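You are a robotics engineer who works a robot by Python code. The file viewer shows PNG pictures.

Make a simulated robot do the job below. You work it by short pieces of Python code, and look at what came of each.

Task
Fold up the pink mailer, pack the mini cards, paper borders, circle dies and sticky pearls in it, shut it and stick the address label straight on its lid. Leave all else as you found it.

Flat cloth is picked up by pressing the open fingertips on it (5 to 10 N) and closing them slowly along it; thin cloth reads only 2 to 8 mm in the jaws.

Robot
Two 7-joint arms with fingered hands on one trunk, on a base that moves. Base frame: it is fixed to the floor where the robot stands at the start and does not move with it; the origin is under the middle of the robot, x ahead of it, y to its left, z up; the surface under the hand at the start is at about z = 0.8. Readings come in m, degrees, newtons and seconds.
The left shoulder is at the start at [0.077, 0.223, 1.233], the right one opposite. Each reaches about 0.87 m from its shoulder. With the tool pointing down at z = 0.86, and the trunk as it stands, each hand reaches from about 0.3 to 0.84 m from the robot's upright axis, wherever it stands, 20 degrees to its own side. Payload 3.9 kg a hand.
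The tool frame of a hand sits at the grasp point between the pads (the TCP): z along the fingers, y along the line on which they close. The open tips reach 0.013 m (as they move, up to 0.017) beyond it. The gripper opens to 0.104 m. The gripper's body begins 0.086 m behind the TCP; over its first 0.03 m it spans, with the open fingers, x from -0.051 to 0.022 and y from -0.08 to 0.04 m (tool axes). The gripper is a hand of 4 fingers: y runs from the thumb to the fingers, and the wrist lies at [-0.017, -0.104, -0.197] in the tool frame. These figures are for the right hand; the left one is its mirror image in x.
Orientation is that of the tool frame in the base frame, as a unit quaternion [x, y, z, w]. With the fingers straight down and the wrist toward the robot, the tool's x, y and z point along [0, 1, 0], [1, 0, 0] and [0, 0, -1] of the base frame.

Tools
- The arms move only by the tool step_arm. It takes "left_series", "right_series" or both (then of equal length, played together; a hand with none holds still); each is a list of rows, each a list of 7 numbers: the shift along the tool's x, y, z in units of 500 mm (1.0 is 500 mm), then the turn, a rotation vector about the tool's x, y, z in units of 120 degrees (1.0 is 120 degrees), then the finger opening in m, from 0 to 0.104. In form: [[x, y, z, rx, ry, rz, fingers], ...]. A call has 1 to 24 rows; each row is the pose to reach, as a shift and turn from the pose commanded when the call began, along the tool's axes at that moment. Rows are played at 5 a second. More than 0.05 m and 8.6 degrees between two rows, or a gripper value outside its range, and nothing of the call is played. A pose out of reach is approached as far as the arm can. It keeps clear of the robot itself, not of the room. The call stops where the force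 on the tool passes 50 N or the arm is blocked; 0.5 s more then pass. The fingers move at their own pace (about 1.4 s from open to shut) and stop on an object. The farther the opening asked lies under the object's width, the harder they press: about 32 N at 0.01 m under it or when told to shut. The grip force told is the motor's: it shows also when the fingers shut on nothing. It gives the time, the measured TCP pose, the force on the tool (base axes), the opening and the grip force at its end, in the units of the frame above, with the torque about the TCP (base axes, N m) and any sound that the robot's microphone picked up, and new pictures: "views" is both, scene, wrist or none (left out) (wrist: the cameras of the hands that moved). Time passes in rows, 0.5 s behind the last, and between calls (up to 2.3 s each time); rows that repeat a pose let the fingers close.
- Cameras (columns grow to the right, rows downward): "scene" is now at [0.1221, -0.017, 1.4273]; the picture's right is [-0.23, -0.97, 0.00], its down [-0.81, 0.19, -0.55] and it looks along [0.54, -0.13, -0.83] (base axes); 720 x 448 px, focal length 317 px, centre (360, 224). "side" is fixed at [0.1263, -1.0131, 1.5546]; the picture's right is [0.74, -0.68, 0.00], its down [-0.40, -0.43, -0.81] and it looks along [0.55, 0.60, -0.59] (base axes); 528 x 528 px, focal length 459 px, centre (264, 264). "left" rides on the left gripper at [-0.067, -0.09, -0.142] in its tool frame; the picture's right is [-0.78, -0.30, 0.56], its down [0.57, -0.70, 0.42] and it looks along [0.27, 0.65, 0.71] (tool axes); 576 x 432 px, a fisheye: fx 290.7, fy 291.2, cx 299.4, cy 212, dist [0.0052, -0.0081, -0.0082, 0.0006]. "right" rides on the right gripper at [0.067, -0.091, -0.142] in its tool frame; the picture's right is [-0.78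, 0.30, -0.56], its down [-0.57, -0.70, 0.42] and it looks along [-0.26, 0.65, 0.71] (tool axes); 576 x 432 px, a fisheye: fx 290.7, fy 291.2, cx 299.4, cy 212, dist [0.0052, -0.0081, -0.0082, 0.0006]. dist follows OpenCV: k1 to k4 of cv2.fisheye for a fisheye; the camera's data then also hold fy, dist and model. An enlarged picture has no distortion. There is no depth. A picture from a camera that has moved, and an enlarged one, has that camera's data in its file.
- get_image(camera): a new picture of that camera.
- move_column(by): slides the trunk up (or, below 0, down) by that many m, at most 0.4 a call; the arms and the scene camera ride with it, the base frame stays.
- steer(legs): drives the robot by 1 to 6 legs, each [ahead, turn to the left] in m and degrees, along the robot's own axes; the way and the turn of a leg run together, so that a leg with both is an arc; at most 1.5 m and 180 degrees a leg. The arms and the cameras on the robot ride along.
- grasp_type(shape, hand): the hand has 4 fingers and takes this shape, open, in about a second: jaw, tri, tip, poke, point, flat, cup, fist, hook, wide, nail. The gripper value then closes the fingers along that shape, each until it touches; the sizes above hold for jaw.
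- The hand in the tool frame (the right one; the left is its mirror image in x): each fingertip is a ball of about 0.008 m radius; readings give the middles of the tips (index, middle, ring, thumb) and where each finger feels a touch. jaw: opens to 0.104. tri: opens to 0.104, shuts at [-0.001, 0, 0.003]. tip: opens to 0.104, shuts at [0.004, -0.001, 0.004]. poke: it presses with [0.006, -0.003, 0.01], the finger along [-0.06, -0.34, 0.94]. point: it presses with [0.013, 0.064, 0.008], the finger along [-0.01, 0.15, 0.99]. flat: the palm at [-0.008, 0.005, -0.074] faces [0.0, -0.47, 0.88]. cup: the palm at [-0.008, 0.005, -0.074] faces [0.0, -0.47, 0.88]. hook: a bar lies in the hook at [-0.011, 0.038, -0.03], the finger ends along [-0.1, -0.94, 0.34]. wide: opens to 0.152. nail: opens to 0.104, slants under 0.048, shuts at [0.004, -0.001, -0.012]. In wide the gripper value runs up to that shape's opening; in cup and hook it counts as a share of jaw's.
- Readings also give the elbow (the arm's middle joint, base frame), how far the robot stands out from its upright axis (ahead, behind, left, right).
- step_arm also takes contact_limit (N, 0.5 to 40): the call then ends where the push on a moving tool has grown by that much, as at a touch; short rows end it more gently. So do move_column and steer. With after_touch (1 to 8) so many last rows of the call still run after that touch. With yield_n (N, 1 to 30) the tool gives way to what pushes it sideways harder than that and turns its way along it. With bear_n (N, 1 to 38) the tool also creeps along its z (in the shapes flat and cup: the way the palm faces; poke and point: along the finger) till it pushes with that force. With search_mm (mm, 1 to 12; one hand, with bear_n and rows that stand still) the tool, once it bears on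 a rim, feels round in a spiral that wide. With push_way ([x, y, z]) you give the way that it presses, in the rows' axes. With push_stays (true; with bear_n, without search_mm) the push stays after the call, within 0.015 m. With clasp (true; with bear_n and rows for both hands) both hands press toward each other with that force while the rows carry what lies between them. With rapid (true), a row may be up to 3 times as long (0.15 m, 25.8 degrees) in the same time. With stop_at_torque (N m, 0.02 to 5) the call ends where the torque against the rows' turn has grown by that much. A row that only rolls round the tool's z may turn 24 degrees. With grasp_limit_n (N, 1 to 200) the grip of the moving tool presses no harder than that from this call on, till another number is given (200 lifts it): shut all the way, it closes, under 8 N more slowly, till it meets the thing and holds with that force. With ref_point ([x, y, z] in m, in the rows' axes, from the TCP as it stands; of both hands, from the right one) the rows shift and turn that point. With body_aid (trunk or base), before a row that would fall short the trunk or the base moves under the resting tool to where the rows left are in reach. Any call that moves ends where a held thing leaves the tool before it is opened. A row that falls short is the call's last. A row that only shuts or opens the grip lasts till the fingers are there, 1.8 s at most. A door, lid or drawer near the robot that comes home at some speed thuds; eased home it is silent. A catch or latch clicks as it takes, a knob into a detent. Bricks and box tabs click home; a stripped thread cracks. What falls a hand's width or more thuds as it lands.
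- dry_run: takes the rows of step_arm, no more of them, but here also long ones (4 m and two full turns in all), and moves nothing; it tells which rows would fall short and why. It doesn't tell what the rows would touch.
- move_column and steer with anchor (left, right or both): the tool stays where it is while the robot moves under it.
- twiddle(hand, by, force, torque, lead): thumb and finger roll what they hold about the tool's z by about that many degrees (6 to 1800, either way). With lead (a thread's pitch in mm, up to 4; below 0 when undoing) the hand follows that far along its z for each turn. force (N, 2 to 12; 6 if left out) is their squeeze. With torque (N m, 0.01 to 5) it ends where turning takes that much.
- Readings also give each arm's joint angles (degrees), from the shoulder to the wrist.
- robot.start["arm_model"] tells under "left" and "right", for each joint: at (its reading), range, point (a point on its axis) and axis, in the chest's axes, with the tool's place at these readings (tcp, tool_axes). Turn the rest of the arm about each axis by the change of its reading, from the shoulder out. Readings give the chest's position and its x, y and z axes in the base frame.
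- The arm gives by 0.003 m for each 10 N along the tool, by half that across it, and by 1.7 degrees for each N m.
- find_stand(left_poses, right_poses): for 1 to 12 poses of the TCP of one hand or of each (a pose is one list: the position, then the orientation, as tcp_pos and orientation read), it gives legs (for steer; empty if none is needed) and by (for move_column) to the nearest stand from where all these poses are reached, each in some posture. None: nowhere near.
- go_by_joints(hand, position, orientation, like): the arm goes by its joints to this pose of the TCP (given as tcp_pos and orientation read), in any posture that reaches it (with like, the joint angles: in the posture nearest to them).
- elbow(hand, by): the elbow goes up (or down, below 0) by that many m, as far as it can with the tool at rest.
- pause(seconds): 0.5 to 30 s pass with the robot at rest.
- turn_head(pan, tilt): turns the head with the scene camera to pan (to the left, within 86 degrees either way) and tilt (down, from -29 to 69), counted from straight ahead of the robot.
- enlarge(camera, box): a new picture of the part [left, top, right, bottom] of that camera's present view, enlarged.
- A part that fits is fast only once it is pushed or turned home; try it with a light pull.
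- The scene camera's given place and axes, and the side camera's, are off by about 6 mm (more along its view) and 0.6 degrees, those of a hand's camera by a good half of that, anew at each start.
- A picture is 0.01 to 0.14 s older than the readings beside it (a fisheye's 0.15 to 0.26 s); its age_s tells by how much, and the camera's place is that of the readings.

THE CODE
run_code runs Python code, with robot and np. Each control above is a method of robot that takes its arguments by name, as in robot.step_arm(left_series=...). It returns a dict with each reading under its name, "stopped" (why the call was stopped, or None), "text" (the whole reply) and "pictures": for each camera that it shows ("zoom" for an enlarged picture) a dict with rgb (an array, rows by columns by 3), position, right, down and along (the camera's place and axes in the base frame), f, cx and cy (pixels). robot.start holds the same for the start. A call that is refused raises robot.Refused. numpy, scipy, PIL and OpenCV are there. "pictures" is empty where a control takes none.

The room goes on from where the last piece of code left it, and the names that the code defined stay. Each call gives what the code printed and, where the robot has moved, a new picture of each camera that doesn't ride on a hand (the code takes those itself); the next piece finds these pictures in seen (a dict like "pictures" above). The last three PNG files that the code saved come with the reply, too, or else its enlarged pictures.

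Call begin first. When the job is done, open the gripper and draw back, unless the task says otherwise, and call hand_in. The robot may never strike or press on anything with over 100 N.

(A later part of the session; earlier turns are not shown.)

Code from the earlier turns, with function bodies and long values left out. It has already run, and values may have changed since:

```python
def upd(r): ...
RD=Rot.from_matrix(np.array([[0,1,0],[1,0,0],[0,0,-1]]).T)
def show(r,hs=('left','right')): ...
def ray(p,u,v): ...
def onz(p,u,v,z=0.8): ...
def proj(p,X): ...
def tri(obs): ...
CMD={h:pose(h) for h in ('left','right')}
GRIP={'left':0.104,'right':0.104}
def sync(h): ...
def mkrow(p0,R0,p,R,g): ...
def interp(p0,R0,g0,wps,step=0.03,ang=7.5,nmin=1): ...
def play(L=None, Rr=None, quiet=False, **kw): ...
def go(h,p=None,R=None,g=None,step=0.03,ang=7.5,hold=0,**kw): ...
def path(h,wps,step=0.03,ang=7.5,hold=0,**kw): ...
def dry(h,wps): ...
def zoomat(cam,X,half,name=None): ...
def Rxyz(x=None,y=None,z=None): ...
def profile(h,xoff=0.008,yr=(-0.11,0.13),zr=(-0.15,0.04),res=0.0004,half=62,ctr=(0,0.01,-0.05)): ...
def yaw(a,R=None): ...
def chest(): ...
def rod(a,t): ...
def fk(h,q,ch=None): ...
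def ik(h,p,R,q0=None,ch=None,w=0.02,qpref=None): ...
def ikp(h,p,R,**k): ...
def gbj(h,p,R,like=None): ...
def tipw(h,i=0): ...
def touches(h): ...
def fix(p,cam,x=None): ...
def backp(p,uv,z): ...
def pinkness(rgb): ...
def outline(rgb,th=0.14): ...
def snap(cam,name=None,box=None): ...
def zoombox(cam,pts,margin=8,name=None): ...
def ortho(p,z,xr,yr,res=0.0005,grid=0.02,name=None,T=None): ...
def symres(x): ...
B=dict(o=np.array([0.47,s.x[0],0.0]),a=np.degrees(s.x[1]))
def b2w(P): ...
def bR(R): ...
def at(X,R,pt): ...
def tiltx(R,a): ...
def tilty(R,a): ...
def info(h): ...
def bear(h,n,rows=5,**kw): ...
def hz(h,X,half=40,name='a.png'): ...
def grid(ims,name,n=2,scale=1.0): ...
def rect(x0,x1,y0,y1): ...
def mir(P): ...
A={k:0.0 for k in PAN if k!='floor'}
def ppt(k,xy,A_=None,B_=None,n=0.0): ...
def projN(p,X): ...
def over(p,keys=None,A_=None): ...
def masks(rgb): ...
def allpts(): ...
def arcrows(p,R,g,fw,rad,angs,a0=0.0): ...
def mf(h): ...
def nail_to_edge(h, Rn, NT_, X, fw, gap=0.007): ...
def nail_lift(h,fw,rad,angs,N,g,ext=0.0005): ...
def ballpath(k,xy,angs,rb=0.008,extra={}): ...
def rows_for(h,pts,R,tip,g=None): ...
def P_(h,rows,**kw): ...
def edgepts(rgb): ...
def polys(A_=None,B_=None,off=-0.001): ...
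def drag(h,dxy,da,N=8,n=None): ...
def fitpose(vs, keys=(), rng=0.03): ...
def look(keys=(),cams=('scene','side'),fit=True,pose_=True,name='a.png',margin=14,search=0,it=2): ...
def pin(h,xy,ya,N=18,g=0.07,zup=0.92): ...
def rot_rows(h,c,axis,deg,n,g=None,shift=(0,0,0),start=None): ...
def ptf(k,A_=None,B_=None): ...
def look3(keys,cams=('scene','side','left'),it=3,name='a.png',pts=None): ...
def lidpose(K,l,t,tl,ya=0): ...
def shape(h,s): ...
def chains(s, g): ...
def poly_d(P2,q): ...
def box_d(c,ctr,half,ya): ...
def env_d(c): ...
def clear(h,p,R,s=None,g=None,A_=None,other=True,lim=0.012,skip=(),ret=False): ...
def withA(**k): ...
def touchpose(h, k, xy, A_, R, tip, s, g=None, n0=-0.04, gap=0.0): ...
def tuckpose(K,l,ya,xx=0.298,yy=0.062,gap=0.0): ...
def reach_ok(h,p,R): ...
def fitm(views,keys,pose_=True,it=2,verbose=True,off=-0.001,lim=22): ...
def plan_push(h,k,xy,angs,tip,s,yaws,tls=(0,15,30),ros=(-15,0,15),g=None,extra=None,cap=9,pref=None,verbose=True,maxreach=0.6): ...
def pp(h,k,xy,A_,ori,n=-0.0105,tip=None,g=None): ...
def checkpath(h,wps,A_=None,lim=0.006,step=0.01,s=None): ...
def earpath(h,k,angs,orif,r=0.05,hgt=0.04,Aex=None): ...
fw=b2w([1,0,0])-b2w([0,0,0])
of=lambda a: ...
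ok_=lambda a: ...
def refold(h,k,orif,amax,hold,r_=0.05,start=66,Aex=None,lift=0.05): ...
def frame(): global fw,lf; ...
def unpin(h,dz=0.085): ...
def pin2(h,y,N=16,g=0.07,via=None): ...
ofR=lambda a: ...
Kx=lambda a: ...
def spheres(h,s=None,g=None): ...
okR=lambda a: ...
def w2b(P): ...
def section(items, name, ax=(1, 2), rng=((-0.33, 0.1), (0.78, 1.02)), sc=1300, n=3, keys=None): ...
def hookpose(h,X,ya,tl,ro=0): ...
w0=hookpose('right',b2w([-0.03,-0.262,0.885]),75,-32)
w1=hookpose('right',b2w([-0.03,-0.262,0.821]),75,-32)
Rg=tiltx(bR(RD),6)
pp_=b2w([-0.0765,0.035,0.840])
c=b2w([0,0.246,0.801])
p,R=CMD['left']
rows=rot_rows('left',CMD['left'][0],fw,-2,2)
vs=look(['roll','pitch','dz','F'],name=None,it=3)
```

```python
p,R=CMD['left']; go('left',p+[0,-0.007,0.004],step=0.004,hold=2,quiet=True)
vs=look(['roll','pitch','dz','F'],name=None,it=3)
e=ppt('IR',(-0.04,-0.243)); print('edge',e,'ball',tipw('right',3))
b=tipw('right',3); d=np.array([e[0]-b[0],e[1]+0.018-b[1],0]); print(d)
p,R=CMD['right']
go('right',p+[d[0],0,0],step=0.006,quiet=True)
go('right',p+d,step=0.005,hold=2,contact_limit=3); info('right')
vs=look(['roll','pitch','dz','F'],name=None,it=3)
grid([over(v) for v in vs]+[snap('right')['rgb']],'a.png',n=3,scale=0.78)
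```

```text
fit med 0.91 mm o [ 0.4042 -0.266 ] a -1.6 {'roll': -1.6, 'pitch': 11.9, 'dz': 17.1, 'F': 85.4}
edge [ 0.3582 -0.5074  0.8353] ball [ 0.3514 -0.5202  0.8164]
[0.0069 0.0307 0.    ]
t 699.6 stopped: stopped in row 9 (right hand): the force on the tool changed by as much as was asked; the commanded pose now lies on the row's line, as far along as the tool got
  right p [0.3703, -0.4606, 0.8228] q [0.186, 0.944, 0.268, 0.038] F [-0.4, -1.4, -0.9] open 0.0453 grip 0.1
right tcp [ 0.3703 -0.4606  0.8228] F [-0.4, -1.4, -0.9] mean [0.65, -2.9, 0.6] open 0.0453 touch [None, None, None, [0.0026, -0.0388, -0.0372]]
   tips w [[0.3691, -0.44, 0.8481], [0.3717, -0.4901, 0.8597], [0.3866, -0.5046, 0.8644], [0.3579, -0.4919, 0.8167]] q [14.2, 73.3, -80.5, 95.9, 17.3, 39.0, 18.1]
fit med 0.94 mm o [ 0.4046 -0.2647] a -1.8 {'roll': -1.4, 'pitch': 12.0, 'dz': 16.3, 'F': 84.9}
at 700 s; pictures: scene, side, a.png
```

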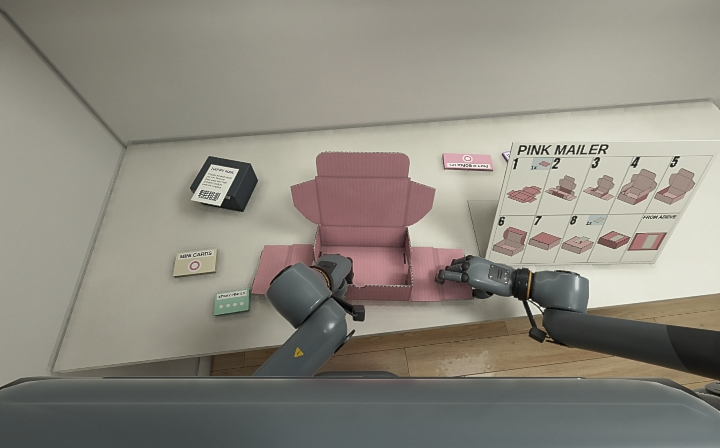

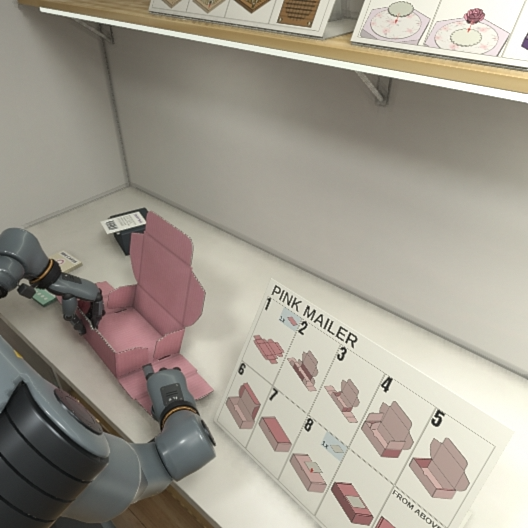

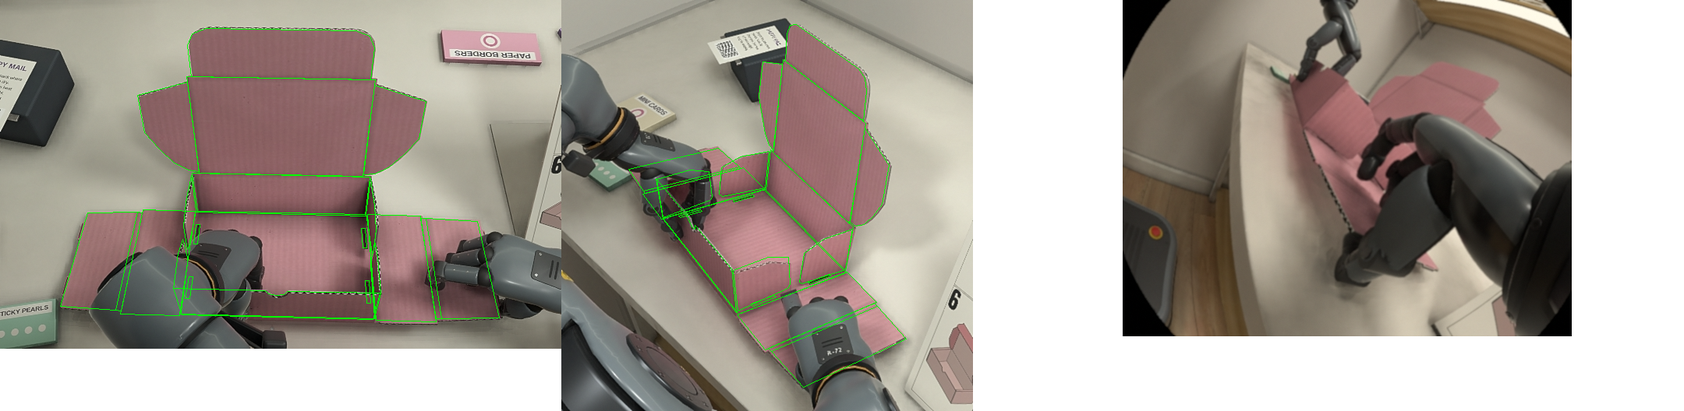

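```python
p,R=CMD['left']
frame()
Rg=tiltx(yaw(-10),6)
tgt=np.array([0.3405,-0.229,0.841])
print(p,tgt)
go('left',tgt,Rg,step=0.004,ang=1.5,hold=2); info('left'); info('right')
A['pitch']=3;A['dz']=4
vs=look(['roll','pitch','dz','F','SR'],name=None,it=3)
grid([over(v) for v in vs]+[snap('right')['rgb']],'a.png',n=3,scale=0.78)
```

```text
[ 0.3417 -0.2279  0.8664] [ 0.3405 -0.229   0.841 ]
t 701.8 stopped: None
  left p [0.3382, -0.2253, 0.8345] q [0.763, 0.642, -0.047, -0.05] F [0.4, 0.5, 0.7] open 0.0 grip 29.5
left tcp [ 0.3382 -0.2253  0.8345] F [0.4, 0.5, 0.7] mean [0.6, 0.26, 0.83] open 0.0 touch [[-0.0084, 0.001, 0.0047], [0.0101, -0.0006, 0.0034], [0.029, -0.0041, 0.0001], [0.0007, -0.0031, 0.0015]]
   tips w [[0.3423, -0.2333, 0.83], [0.3435, -0.2152, 0.8306], [0.3437, -0.1967, 0.8334], [0.3294, -0.2231, 0.8347]] q [-20.9, 13.1, -51.5, 114.0, -25.0, -67.3, 39.8]
right tcp [ 0.3701 -0.4608  0.8224] F [0.3, -0.9, 0.8] mean [0.0, -0.23, -0.61] open 0.0443 touch [None, None, None, [0.0035, -0.0394, -0.0332]]
   tips w [[0.369, -0.4402, 0.8477], [0.3714, -0.4903, 0.8593], [0.3863, -0.5049, 0.864], [0.3577, -0.492, 0.8174]] q [14.2, 73.2, -80.4, 95.9, 17.4, 39.0, 18.1]
fit med 1.08 mm o [ 0.4041 -0.2661] a -2.1 {'roll': 0.0, 'pitch': 3.5, 'dz': 3.1, 'F': 89.4, 'SR': 10.2}
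at 702 s; pictures: scene, side, a.png
```

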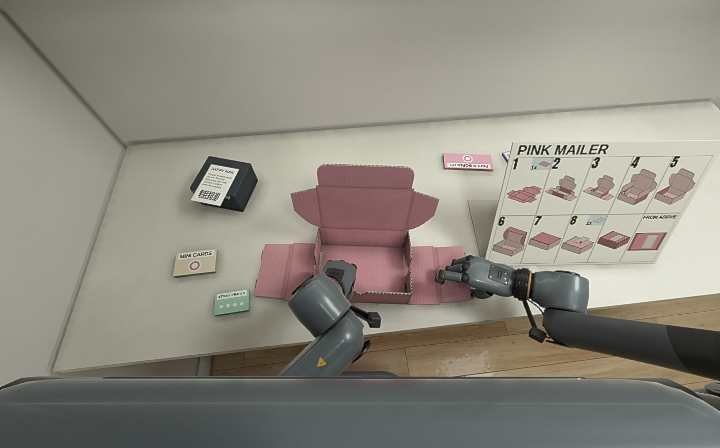

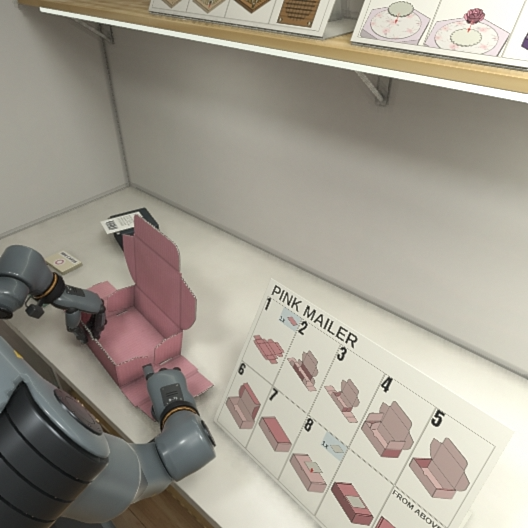

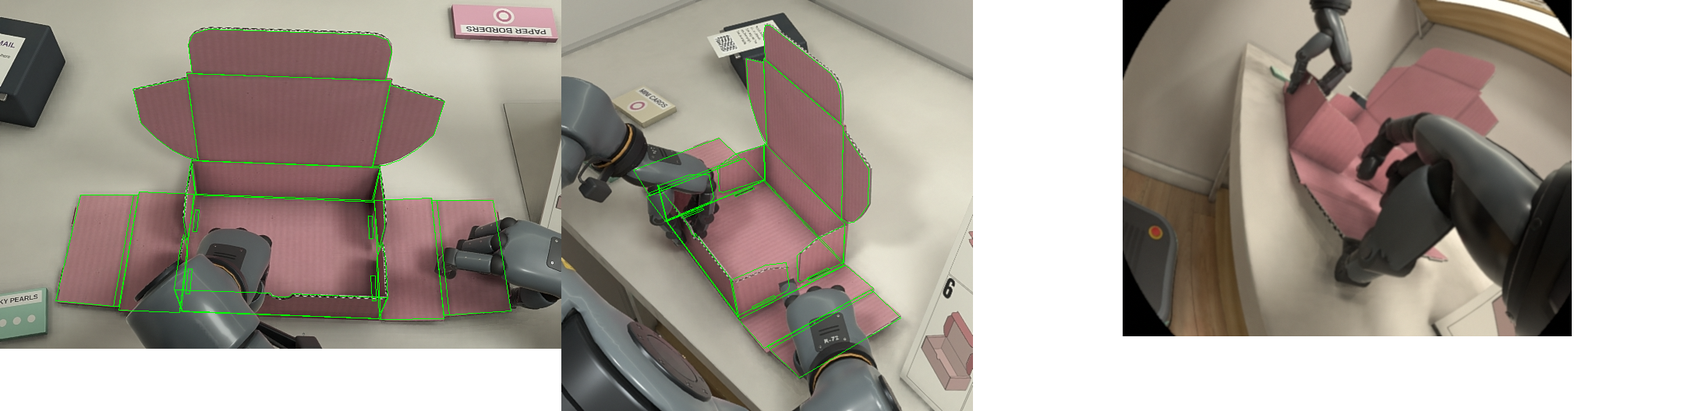

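```python
p,R=CMD['left']
go('left',p+[0,0,-0.005],step=0.0025,hold=1,quiet=True); info('left')
go('left',g=0.03,hold=2,quiet=True); go('left',g=0.07,hold=3,quiet=True)
A['pitch']=1;A['dz']=1
vs=look(['roll','pitch','dz','F','SR'],name=None,it=3)
Rg=tiltx(bR(RD),6)
go('left',b2w([-0.071,0.035,0.836]),Rg,step=0.005,ang=3,quiet=True)
go('left',b2w([-0.071,0.035,0.81]),step=0.003,contact_limit=4,quiet=True)
bear('left',18,rows=8,push_stays=True,quiet=True); info('left'); info('right')
A['pitch']=0;A['dz']=0;A['roll']=0
vs=look(['F','SR','K','IR'],name=None,it=3)
grid([over(v) for v in vs]+[snap('right')['rgb']],'a.png',n=3,scale=0.78)
print(w2b(tipw('right',3)))
```

```text
left tcp [ 0.3374 -0.2259  0.8321] F [-0.6, -0.6, 4.9] mean None open 0.0 touch [[-0.0073, 0.0008, 0.0038], [0.0101, -0.0017, 0.0041], [0.0288, -0.0037, 0.0011], [0.0008, -0.0041, 0.0019]]
   tips w [[0.3403, -0.2337, 0.8279], [0.3427, -0.2157, 0.8283], [0.3435, -0.1983, 0.8321], [0.3286, -0.2237, 0.8324]] q [-20.7, 12.8, -51.5, 113.3, -25.2, -67.3, 40.1]
fit med 1.03 mm o [ 0.4055 -0.2647] a -2.3 {'roll': -1.0, 'pitch': 2.8, 'dz': 3.7, 'F': 85.2, 'SR': 6.9}
left tcp [ 0.3341 -0.2258  0.8199] F [-2.1, 2.5, 19.9] mean [-0.62, 1.6, 15.5] open 0.0692 touch [[-0.0143, 0.0452, 0.0132], [0.0108, 0.0418, 0.0126], None, None]
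   tips w [[0.3751, -0.2389, 0.8104], [0.3765, -0.2163, 0.8123], [0.3779, -0.194, 0.8155], [0.29, -0.2239, 0.821]] q [-21.3, 13.2, -53.0, 110.2, -31.6, -66.1, 51.5]
right tcp [ 0.3684 -0.4616  0.8227] F [0.0, 1.1, -0.5] mean [0.19, -0.16, -0.63] open 0.0447 touch [None, None, None, [0.0008, -0.0252, -0.019]]
   tips w [[0.3672, -0.441, 0.848], [0.3698, -0.4911, 0.8596], [0.3847, -0.5056, 0.8643], [0.3561, -0.4918, 0.8179]] q [14.2, 73.3, -80.4, 95.9, 17.4, 39.0, 18.1]
fit med 1.02 mm o [ 0.4054 -0.2647] a -2.3 {'F': 88.4, 'SR': 8.6, 'K': 82.7, 'IR': 7.5}
[-0.04   -0.2289  0.8179]
at 711 s; pictures: scene, side, a.png
```

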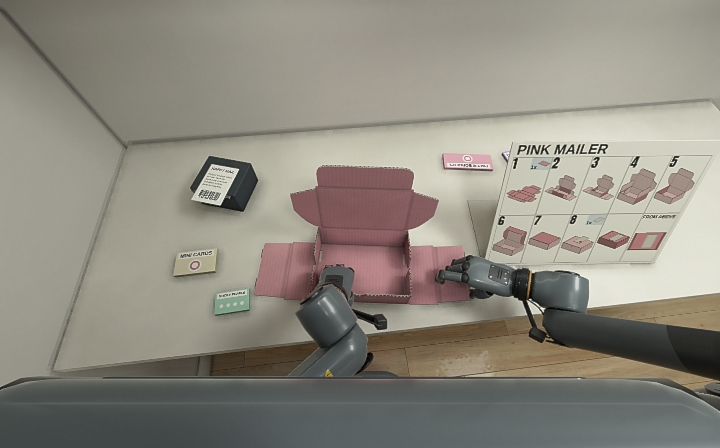

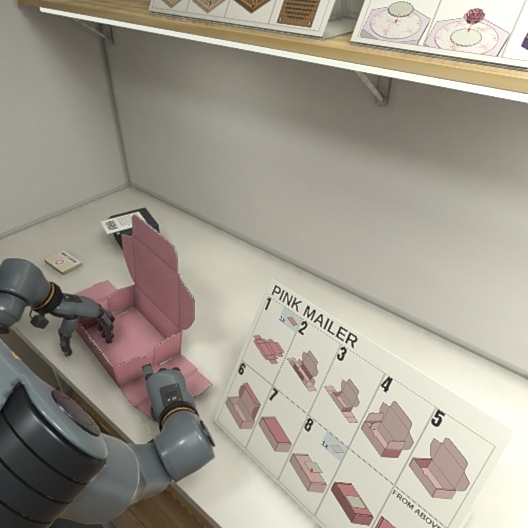

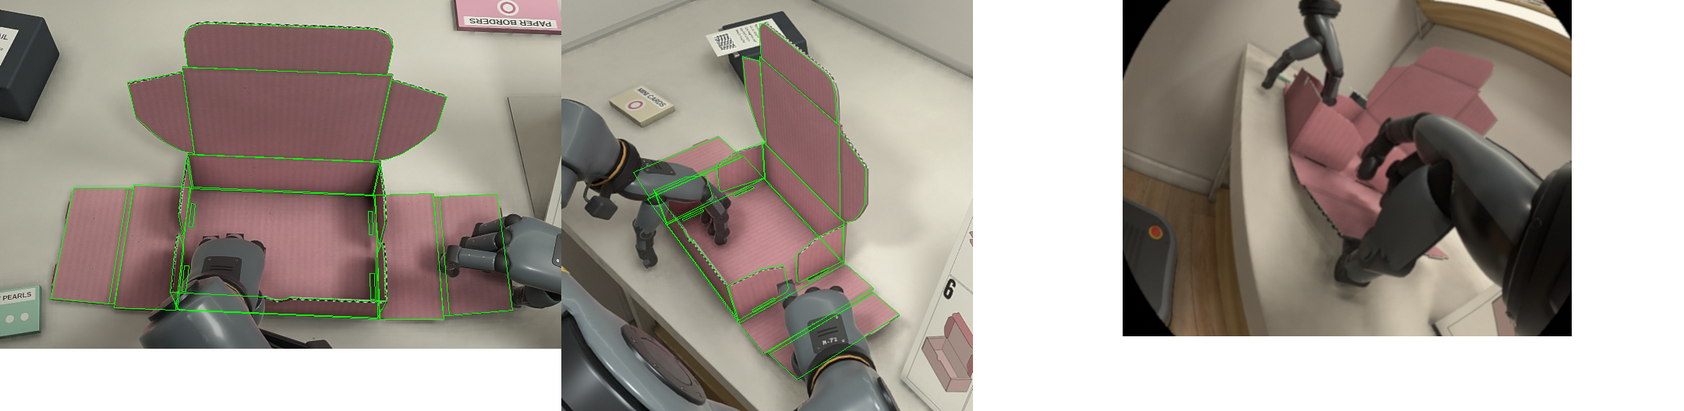

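```python
def hookarc(h,sd,states,x,r=0.229):
    sg=1 if sd=='L' else -1; W=[]
    for (a,b,ya,tl) in states:
        A_=withA(**{'S'+sd:a,'r'+sd:b,'I'+sd:b})
        X=ppt('I'+sd,(x,sg*r),A_,n=-0.0105)
        w=hookpose(h,X+[0,0,0.004],ya,tl); W.append(w)
        print(a,b,w2b(X).round(3),clear(h,w[0],w[1],'nail',0.045,A_=A_,lim=0.012))
    return W
W=hookarc('right','R',[(14,6,75,-32),(22,8,76,-32),(32,10,77,-31),(42,10,78,-30),(52,10,79,-28),(62,10,80,-26),(72,10,80,-24),(82,10,80,-22),(90,10,80,-20),(92,16,80,-20),(92,24,80,-22)],-0.038)
print(dry('right',W))
path('right',W[:5],step=0.008,hold=1); info('right')
A.update(SR=52,rR=10,IR=10)
vs=look(['SR','rR','IR'],name=None,it=3)
grid([over(v) for v in vs]+[snap('right')['rgb']],'a.png',n=3,scale=0.78)
```

```text
14 6 [-0.038 -0.226  0.833] {'IR': (-3.6, 'ttip')}
22 8 [-0.038 -0.219  0.853] {'IR': (-3.2, 'ttip')}
32 10 [-0.038 -0.207  0.874] {'IR': (-2.5, 'ttip')}
42 10 [-0.038 -0.193  0.89 ] {'IR': (-1.9, 'ttip')}
52 10 [-0.038 -0.177  0.904] {'IR': (-1.2, 'ttip')}
62 10 [-0.038 -0.158  0.914] {'IR': (-0.6, 'ttip')}
72 10 [-0.038 -0.138  0.921] {'IR': (0.1, 'ttip')}
82 10 [-0.038 -0.117  0.924] {'IR': (0.8, 'ttip')}
90 10 [-0.038 -0.1    0.925] {'IR': (1.4, 'ttip')}
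92 16 [-0.038 -0.085  0.921] {'IR': (2.2, 'ttip')}
92 24 [-0.038 -0.072  0.914] {'IR': (3.1, 'ttip')}
every row is in reach
right fingertips at the last pose, as now bent (base frame): [[0.367, -0.279, 0.939], [0.378, -0.325, 0.958], [0.395, -0.335, 0.964], [0.364, -0.336, 0.917]]
t 715.7 stopped: None
  right p [0.3681, -0.4064, 0.9106] q [0.116, 0.963, 0.24, 0.03] F [0.2, -0.9, -0.2] open 0.0447 grip 0.0
right tcp [ 0.3681 -0.4064  0.9106] F [0.2, -0.9, -0.2] mean None open 0.0447 touch [None, None, None, [0.0022, -0.0242, -0.0123]]
   tips w [[0.3636, -0.3845, 0.9344], [0.373, -0.4329, 0.9494], [0.3898, -0.4449, 0.9551], [0.359, -0.439, 0.907]] q [22.8, 83.4, -81.8, 115.0, 7.0, 28.1, 29.0]
fit med 0.99 mm o [ 0.4055 -0.2648] a -2.2 {'SR': 54.0, 'rR': 26.1, 'IR': -12.0}
at 716 s; pictures: scene, side, a.png
```

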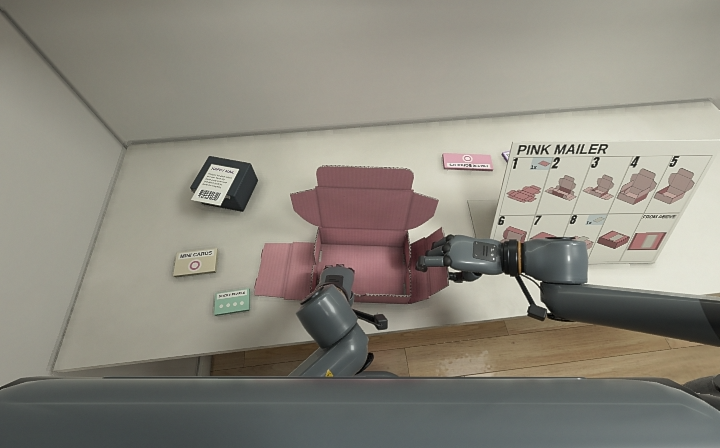

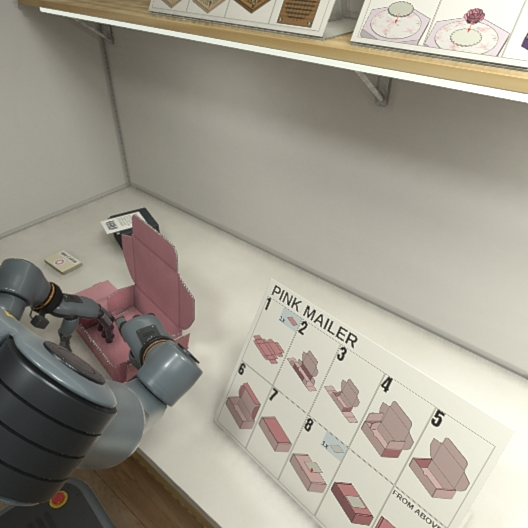

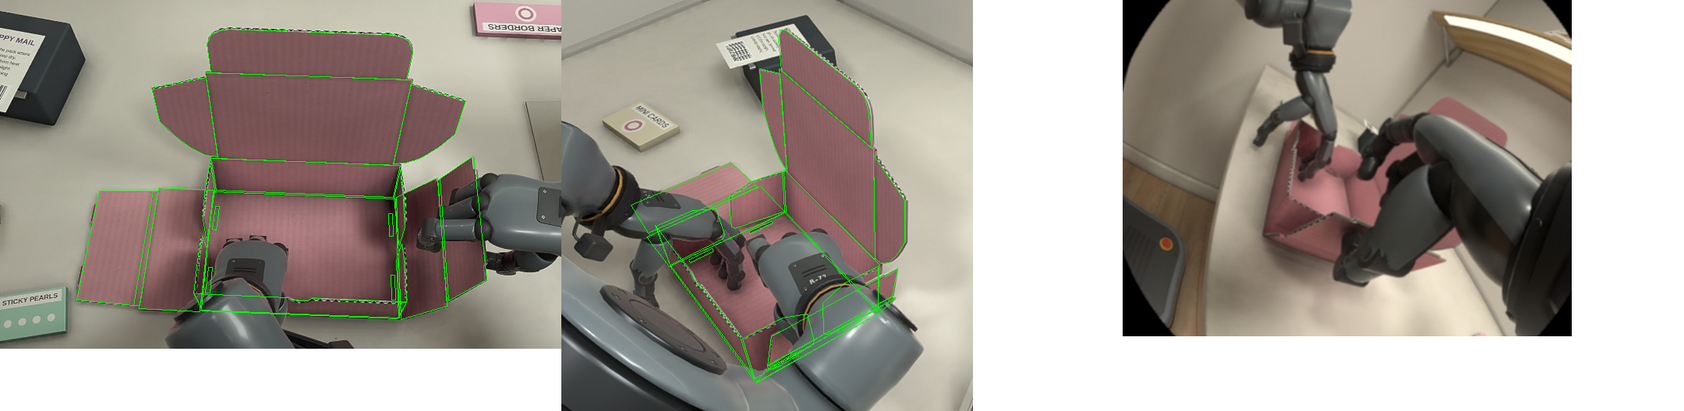

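```python
def lookS(sd,extra=(),cams=('scene','side'),hand='right',name='a.png',pose_=True):
    vs=[zoombox(c,allpts(),14) for c in cams]
    for i in range(2):
        m=(A['r'+sd]+A['I'+sd])/2; A['r'+sd]=A['I'+sd]=m
        fitm(vs,['S'+sd,'I'+sd]+list(extra),pose_,it=3-i,verbose=i==1)
    m=(A['r'+sd]+A['I'+sd])/2; A['r'+sd]=A['I'+sd]=m; print('S %.1f inner total %.1f'%(A['S'+sd],2*m))
    if name: grid([over(v) for v in vs]+[snap(hand)['rgb']],name,n=3,scale=0.78)
    return vs
path('right',W[5:9],step=0.008,hold=1,contact_limit=6); info('right')
A.update(SR=88,rR=10,IR=10); lookS('R',['K','F'],name='b.png')
path('right',W[9:],step=0.005,hold=2,contact_limit=8); info('right')
A.update(SR=92,rR=22,IR=22); vs=lookS('R',['K','F'])
```

```text
t 719.6 stopped: None
  right p [0.3702, -0.331, 0.9272] q [0.105, 0.979, 0.172, 0.02] F [0.3, -1.9, -0.2] open 0.0442 grip 0.1
right tcp [ 0.3702 -0.331   0.9272] F [0.3, -1.9, -0.2] mean None open 0.0442 touch [None, None, None, [0.0061, -0.0259, -0.0038]]
   tips w [[0.3658, -0.3062, 0.948], [0.377, -0.3518, 0.9691], [0.3942, -0.3625, 0.9758], [0.3619, -0.364, 0.9284]] q [38.5, 77.6, -92.4, 122.5, -1.8, 8.6, 43.6]
fit med 0.88 mm o [ 0.4063 -0.2651] a -2.1 {'SR': 91.0, 'IR': 9.4, 'K': 82.9, 'F': 87.5}
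S 91.0 inner total 18.9
t 721.9 stopped: None
  right p [0.3699, -0.3033, 0.9178] q [0.107, 0.976, 0.189, 0.02] F [0.6, -1.9, 1.6] open 0.0438 grip 0.1
right tcp [ 0.3699 -0.3033  0.9178] F [0.6, -1.9, 1.6] mean [0.48, -1.63, 1.05] open 0.0438 touch [None, None, None, [0.0054, -0.0258, -0.0044]]
   tips w [[0.3655, -0.2792, 0.9394], [0.3765, -0.3256, 0.959], [0.3936, -0.3366, 0.9654], [0.3615, -0.3363, 0.9178]] q [35.0, 72.0, -89.2, 120.2, -1.3, 6.8, 42.2]
fit med 0.90 mm o [ 0.4064 -0.2649] a -2.1 {'SR': 91.2, 'IR': 24.0, 'K': 82.9, 'F': 87.4}
S 91.2 inner total 48.1
at 722 s; pictures: scene, side, b.png, a.png
```

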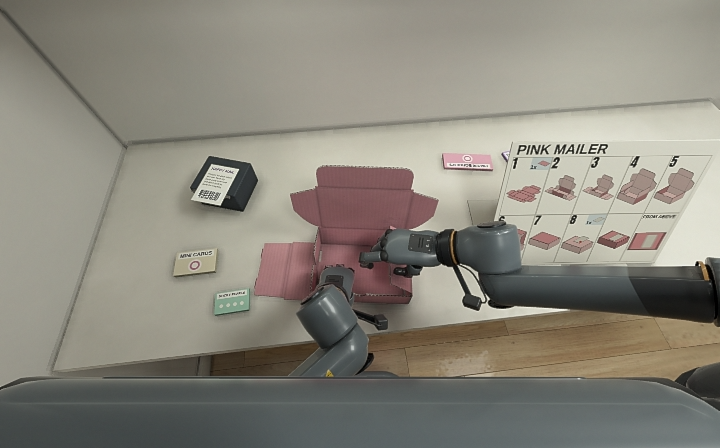

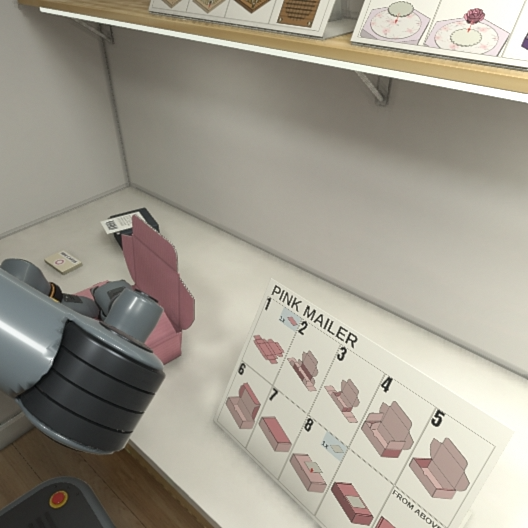

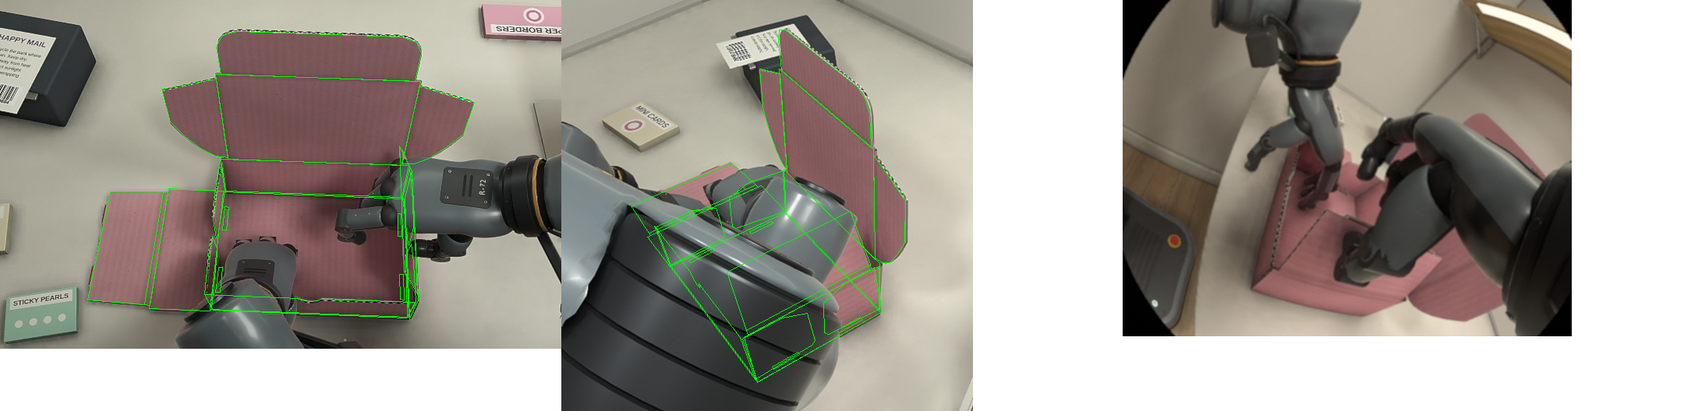

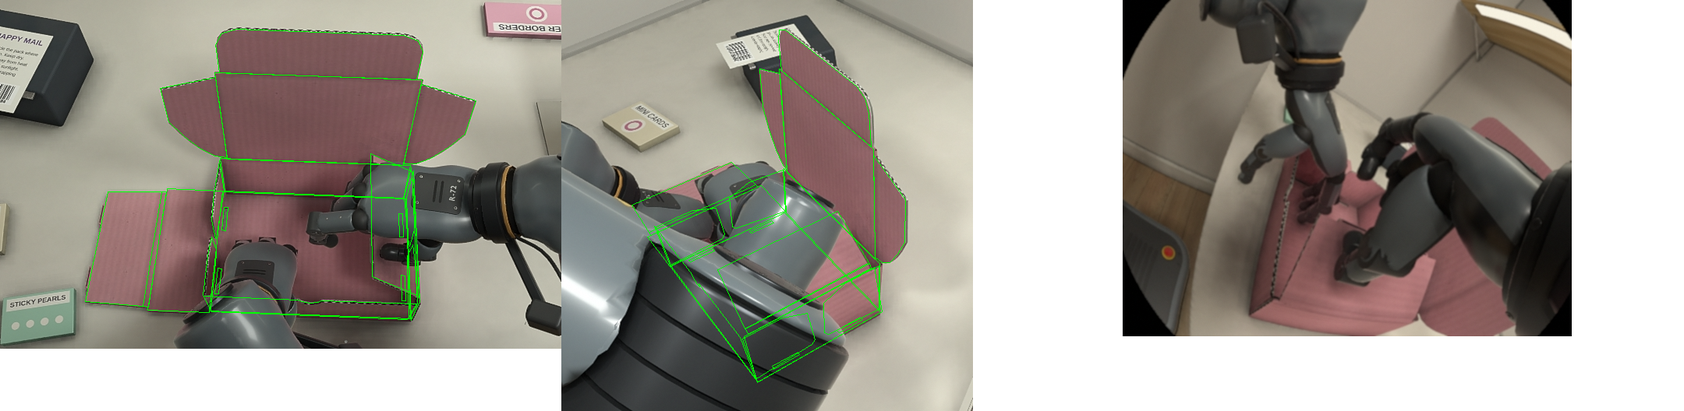

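```python
upd(robot.pause(seconds=5)); info('right')
path('right',W[9:4:-1],step=0.012,hold=2); info('right')
A.update(SR=62,rR=5,IR=5); vs=lookS('R',['K','F'])
```

```text
right tcp [ 0.3698 -0.3032  0.9177] F [0.3, -0.5, 0.7] mean [0.13, -1.09, 1.05] open 0.044 touch [None, None, None, [0.0056, -0.0263, -0.0048]]
   tips w [[0.3655, -0.2791, 0.9393], [0.3764, -0.3255, 0.9589], [0.3935, -0.3365, 0.9653], [0.3624, -0.3363, 0.9185]] q [34.9, 72.0, -89.1, 120.2, -1.3, 6.7, 42.1]
t 729.5 stopped: None
  right p [0.3675, -0.3894, 0.9198] q [0.106, 0.968, 0.224, 0.026] F [0.0, 0.0, 0.0] open 0.0451 grip 0.0
right tcp [ 0.3675 -0.3894  0.9198] F [0.0, 0.0, 0.0] mean [0.22, -0.06, -0.05] open 0.0451 touch None
   tips w [[0.3627, -0.3669, 0.9429], [0.3733, -0.4145, 0.9594], [0.3903, -0.426, 0.9654], [0.3599, -0.423, 0.9175]] q [26.0, 83.0, -83.2, 117.4, 3.2, 24.1, 33.8]
fit med 1.05 mm o [ 0.4059 -0.2648] a -2.2 {'SR': 68.3, 'IR': 10.8, 'K': 82.8, 'F': 88.0}
S 68.3 inner total 21.4
at 730 s; pictures: scene, side, a.png
```

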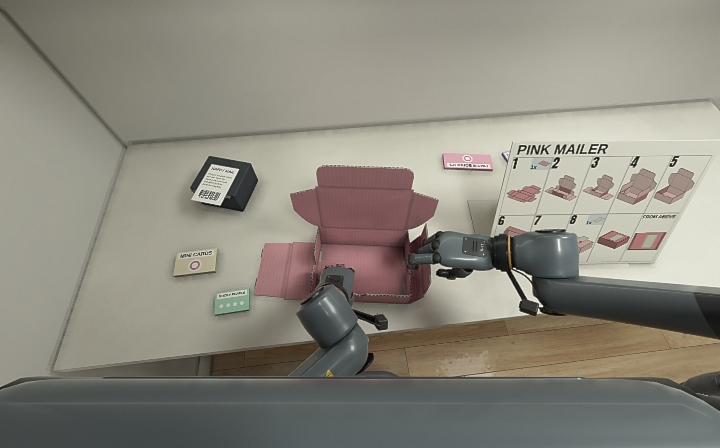

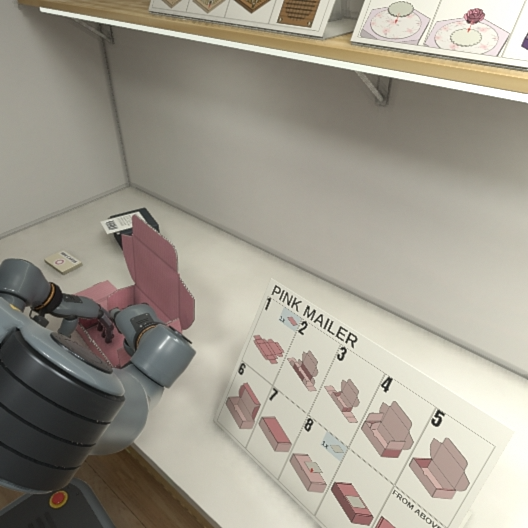

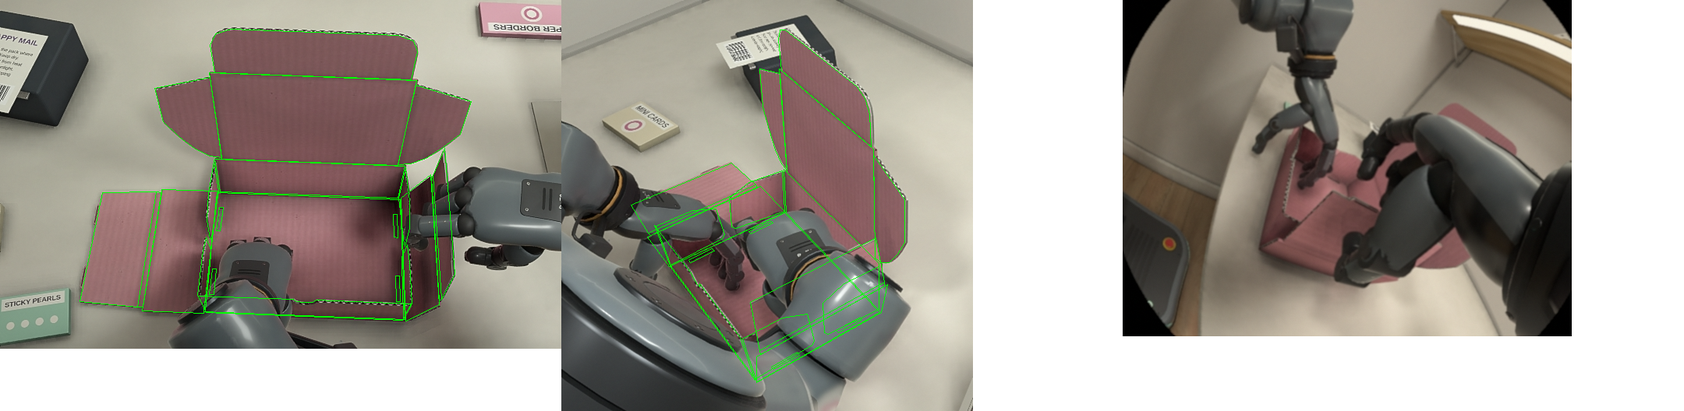

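```python
def jawpose(h,sd,Sa,T,tl,g,x=0.0,r=0.047,ya=None,gap=0.0,dy=0):
    sg=1 if sd=='L' else -1
    ya=(-90*sg) if ya is None else ya
    A_=withA(**{'S'+sd:Sa,'r'+sd:T/2,'I'+sd:T/2})
    R=tiltx(bR(yaw(ya)),tl)
    ch=chains('jaw',g if g is not None else 0.05)
    if g is None:   # opening at which the thumb meets the outer wall
        X=w2b(ppt('I'+sd,(0,sg*(0.18+r)),A_,n=-0.0105))
        g=(0.1185+dy-sg*X[1])/np.cos(np.radians(tl))-0.016
        ch=chains('jaw',g)
    tip=ch['m'][3]*[0,1,1]
    p=touchpose(h,'I'+sd,(x,sg*(0.18+r)),A_,R,tip,'jaw',g,n0=-0.025,gap=gap)
    return (p,R,g),A_
def rollplan(h,sd,states,x=0.0,name=None):
    W=[];items=[]
    for st in states:
        w,A_=jawpose(h,sd,*st[:4],x=x,**(st[4] if len(st)>4 else {})); W.append(w)
        print(st,'g %.3f'%w[2],w2b(w[0]).round(3),clear(h,w[0],w[1],'jaw',w[2],A_=A_,lim=0.015))
        items.append((h,w[0],w[1],'jaw',w[2],A_,str(st)))
    if name: section(items,name,rng=((-0.27,0.02),(0.79,1.02)) if sd=='R' else ((-0.02,0.27),(0.79,1.02)),sc=1100,n=5)
    return W
st=[(68,21,-48,0.062,dict(gap=0.012)),(68,21,-48,0.062),(82,25,-45,0.062),(91,35,-42,0.062),(91,55,-36,0.062),(91,75,-30,0.062),(91,92,-25,0.062),(91,108,-20,0.056),(91,122,-14,None),(91,135,-8,None),(91,148,-3,None),(91,160,0,None),(91,170,2,None),(91,180,4,None)]
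WR=rollplan('right','R',st,name='a.png')
p,R=CMD['right']
pre=(b2w([-0.02,-0.225,0.955]),tiltx(bR(yaw(85)),-35),0.045)
wps=[(p+[0,0,0.035],R,0.045),pre]
print(checkpath('right',wps,lim=0.02), clear('right',pre[0],pre[1],'jaw',0.104,lim=0.03))
print(dry('right',wps+WR))
```

```text
(68, 21, -48, 0.062, {'gap': 0.012}) g 0.062 [-0.    -0.187  0.89 ] {'IR': (12.0, 'mtip'), 'sheet': (12.4, 'wristH')}
(68, 21, -48, 0.062) g 0.062 [ 0.    -0.175  0.891] {'IR': (-0.0, 'mtip'), 'sheet': (11.8, 'wristH')}
(82, 25, -45, 0.062) g 0.062 [ 0.    -0.144  0.897] {'IR': (-0.5, 'mtip')}
(91, 35, -42, 0.062) g 0.062 [-0.    -0.118  0.896] {'IR': (-0.0, 'mtip')}
(91, 55, -36, 0.062) g 0.062 [-0.    -0.105  0.889] {'IR': (-0.5, 'mtip')}
(91, 75, -30, 0.062) g 0.062 [-0.    -0.097  0.879] {'eKR': (14.4, 'ttip'), 'SR': (12.1, 'ttip'), 'IR': (-0.0, 'mtip')}
(91, 92, -25, 0.062) g 0.062 [ 0.    -0.093  0.869] {'eFR': (13.0, 'ttip'), 'eKR': (12.1, 'ttip'), 'SR': (9.9, 'ttip'), 'IR': (-0.0, 'mtip')}
(91, 108, -20, 0.056) g 0.056 [ 0.    -0.09   0.859] {'eFR': (9.1, 'ttip'), 'eKR': (8.2, 'ttip'), 'SR': (5.7, 'ttip'), 'IR': (-0.2, 'itip')}
(91, 122, -14, None) g 0.048 [ 0.    -0.089  0.852] {'eFR': (5.6, 'ttip'), 'eKR': (5.0, 'ttip'), 'SR': (2.0, 'ttip'), 'IR': (-0.1, 'itip')}
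(91, 135, -8, None) g 0.042 [ 0.    -0.091  0.846] {'eFR': (5.3, 'ttip'), 'eKR': (4.6, 'ttip'), 'SR': (1.7, 'ttip'), 'IR': (-0.5, 'itip')}
(91, 148, -3, None) g 0.035 [ 0.    -0.093  0.84 ] {'eFR': (4.4, 'ttip'), 'eKR': (3.5, 'ttip'), 'SR': (0.6, 'ttip'), 'rR': (14.8, 't1'), 'IR': (-0.1, 'itip')}
(91, 160, 0, None) g 0.027 [ 0.    -0.096  0.834] {'eFR': (3.7, 'ttip'), 'eKR': (2.7, 'ttip'), 'SR': (-0.1, 'ttip'), 'rR': (14.2, 't1'), 'IR': (-0.0, 'itip')}
(91, 170, 2, None) g 0.019 [-0.   -0.1   0.83] {'floor': (13.7, 'mtip'), 'eFR': (3.7, 'ttip'), 'eKR': (2.4, 'ttip'), 'SR': (-0.2, 'ttip'), 'rR': (14.4, 't1'), 'IR': (-0.4, 'itip')}
(91, 180, 4, None) g 0.011 [ 0.    -0.09   0.827] {'floor': (10.5, 'mtip'), 'eFR': (-4.1, 't2'), 'eKR': (-0.7, 't2'), 'SR': (-8.9, 't2'), 'rR': (0.9, 't1'), 'IR': (-6.2, 'ttip'), 'table': (12.5, 'mtip')}
{'IR': (13.6, 'ttip')} {}
every row is in reach
right fingertips at the last pose, as now bent (base frame): [[0.393, -0.325, 0.836], [0.413, -0.356, 0.872], [0.432, -0.359, 0.88], [0.401, -0.386, 0.841]]
at 730 s; pictures: scene, side, a.png
```

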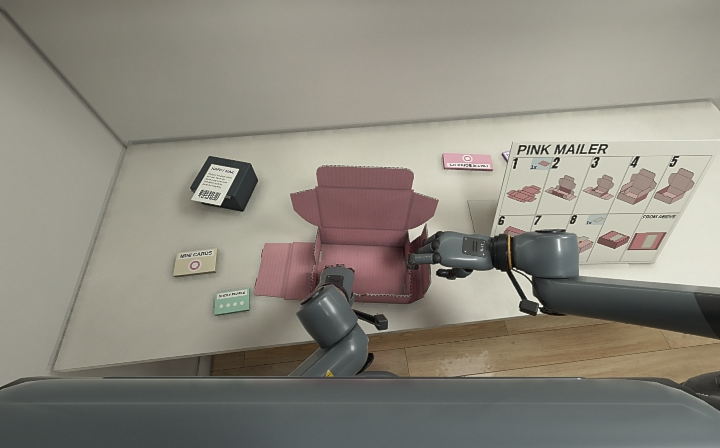

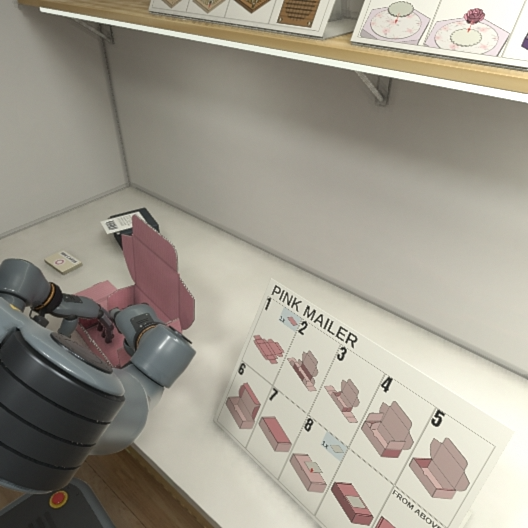

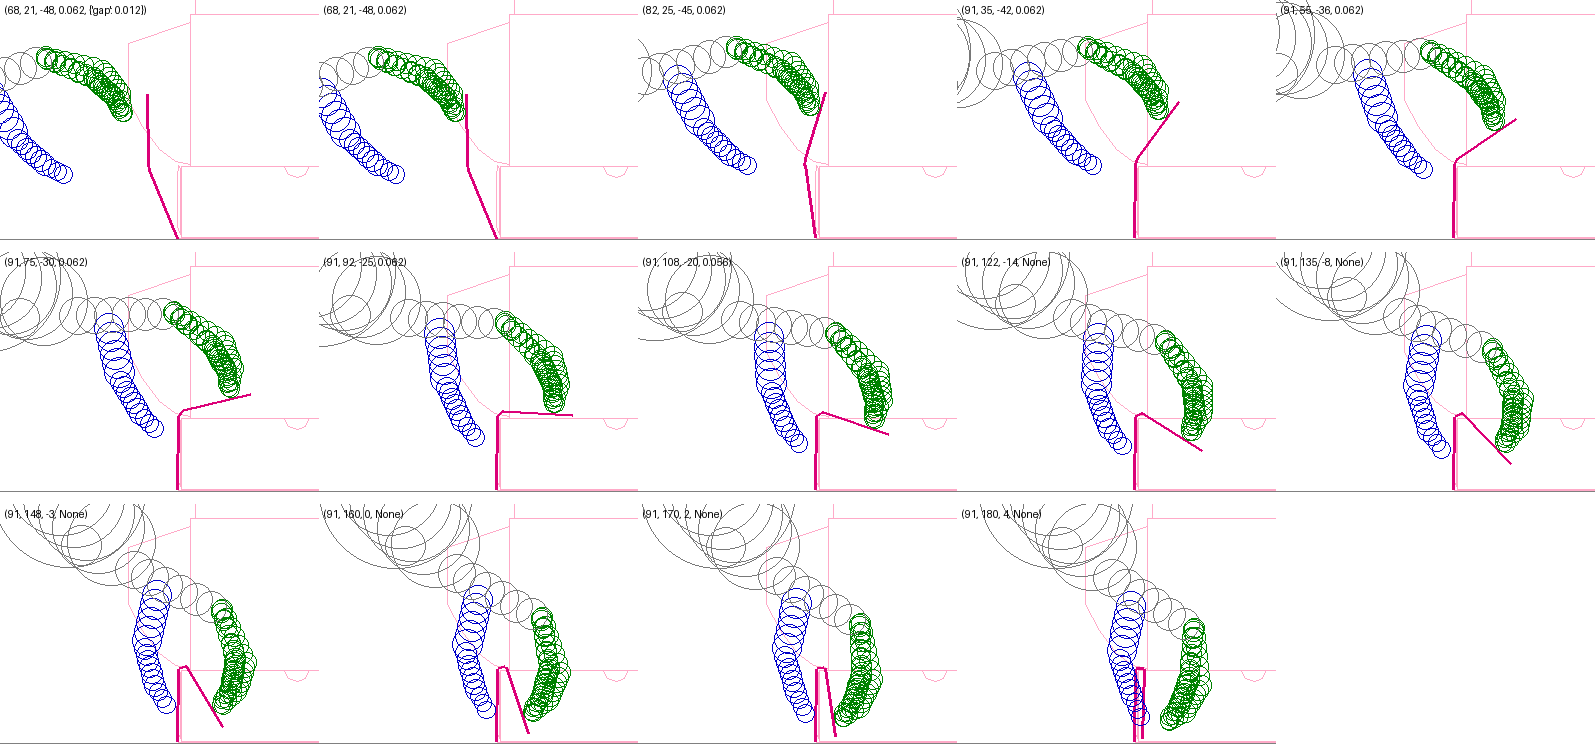

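```python
WR[-1]=(b2w([0,-0.1045,0.827]),WR[-1][1],0.010)
for i,(ya,x) in enumerate([(78,-0.014),(78,-0.014),(82,-0.01),(86,-0.005)]):
    s_=st[i]; WR[i],A_=jawpose('right','R',*s_[:4],x=x,ya=ya,**(s_[4] if len(s_)>4 else {}))
    print(clear('right',WR[i][0],WR[i][1],'jaw',0.062,A_=A_,lim=0.04))
p,R=CMD['right']
pre=(b2w([-0.025,-0.225,0.955]),tiltx(bR(yaw(78)),-35),0.045)
path('right',[(p+[0,-0.004,0.035],R,0.045),pre],step=0.02,quiet=True)
shape('right','jaw'); go('right',g=0.062,hold=3,quiet=True)
print(checkpath('right',[WR[0]],lim=0.02))
path('right',[WR[0]],step=0.015,hold=1); info('right')
path('right',WR[1:7],step=0.006,ang=3,hold=2); info('right'); info('left')
A.update(SR=91,rR=46,IR=46); vs=lookS('R',['K','F'])
```

```text
{'IR': (11.5, 'itip')}
{'rR': (38.5, 'itip'), 'IR': (-0.5, 'itip')}
{'rR': (38.6, 'itip'), 'IR': (-0.4, 'itip')}
{'eFR': (31.8, 'ttip'), 'eKR': (33.6, 'ttip'), 'SR': (27.9, 'ttip'), 'rR': (28.1, 'ttip'), 'IR': (-0.4, 'mtip')}
right jaw 0.094 [[0.0127, 0.0559, 0.004], [-0.0109, 0.0556, 0.0041], [-0.034, 0.0503, 0.0026], [-0.0002, -0.0579, 0.0014]]
{'IR': (12.5, 'itip')}
t 735.8 stopped: None
  right p [0.377, -0.4503, 0.8901] q [0.113, 0.907, 0.403, 0.05] F [0.2, -1.1, -0.1] open 0.062 grip 0.1
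right tcp [ 0.377  -0.4503  0.8901] F [0.2, -1.1, -0.1] mean None open 0.062 touch None
   tips w [[0.3742, -0.42, 0.9162], [0.3947, -0.4255, 0.9165], [0.4151, -0.4337, 0.919], [0.3712, -0.4739, 0.8587]] q [20.3, 74.0, -84.7, 92.4, 17.0, 60.4, 18.6]
t 740.5 stopped: None
  right p [0.4009, -0.3574, 0.8688] q [0.02, 0.976, 0.217, 0.005] F [-0.1, -0.6, 1.4] open 0.0618 grip 0.1
right tcp [ 0.4009 -0.3574  0.8688] F [-0.1, -0.6, 1.4] mean [0.13, -0.55, 1.7] open 0.0618 touch [None, [-0.0113, 0.0373, 0.0134], None, None]
   tips w [[0.3922, -0.3204, 0.8817], [0.4135, -0.3215, 0.8821], [0.4352, -0.3241, 0.8856], [0.3997, -0.392, 0.8493]] q [40.5, 67.6, -95.2, 98.7, -2.8, 31.9, 40.0]
left tcp [ 0.334  -0.2255  0.8213] F [-2.0, 1.6, 18.5] mean [-2.05, 1.44, 18.04] open 0.0693 touch [[-0.0149, 0.0462, 0.0118], [0.0102, 0.0435, 0.0131], None, None]
   tips w [[0.3743, -0.2382, 0.8128], [0.377, -0.216, 0.8126], [0.3777, -0.1936, 0.8168], [0.2899, -0.2237, 0.8225]] q [-21.3, 13.1, -53.2, 110.2, -31.8, -66.4, 51.5]
fit med 0.93 mm o [ 0.4053 -0.2649] a -2.3 {'SR': 90.6, 'IR': 47.0, 'K': 83.3, 'F': 88.6}
S 90.6 inner total 93.6
at 741 s; pictures: scene, side, a.png
```

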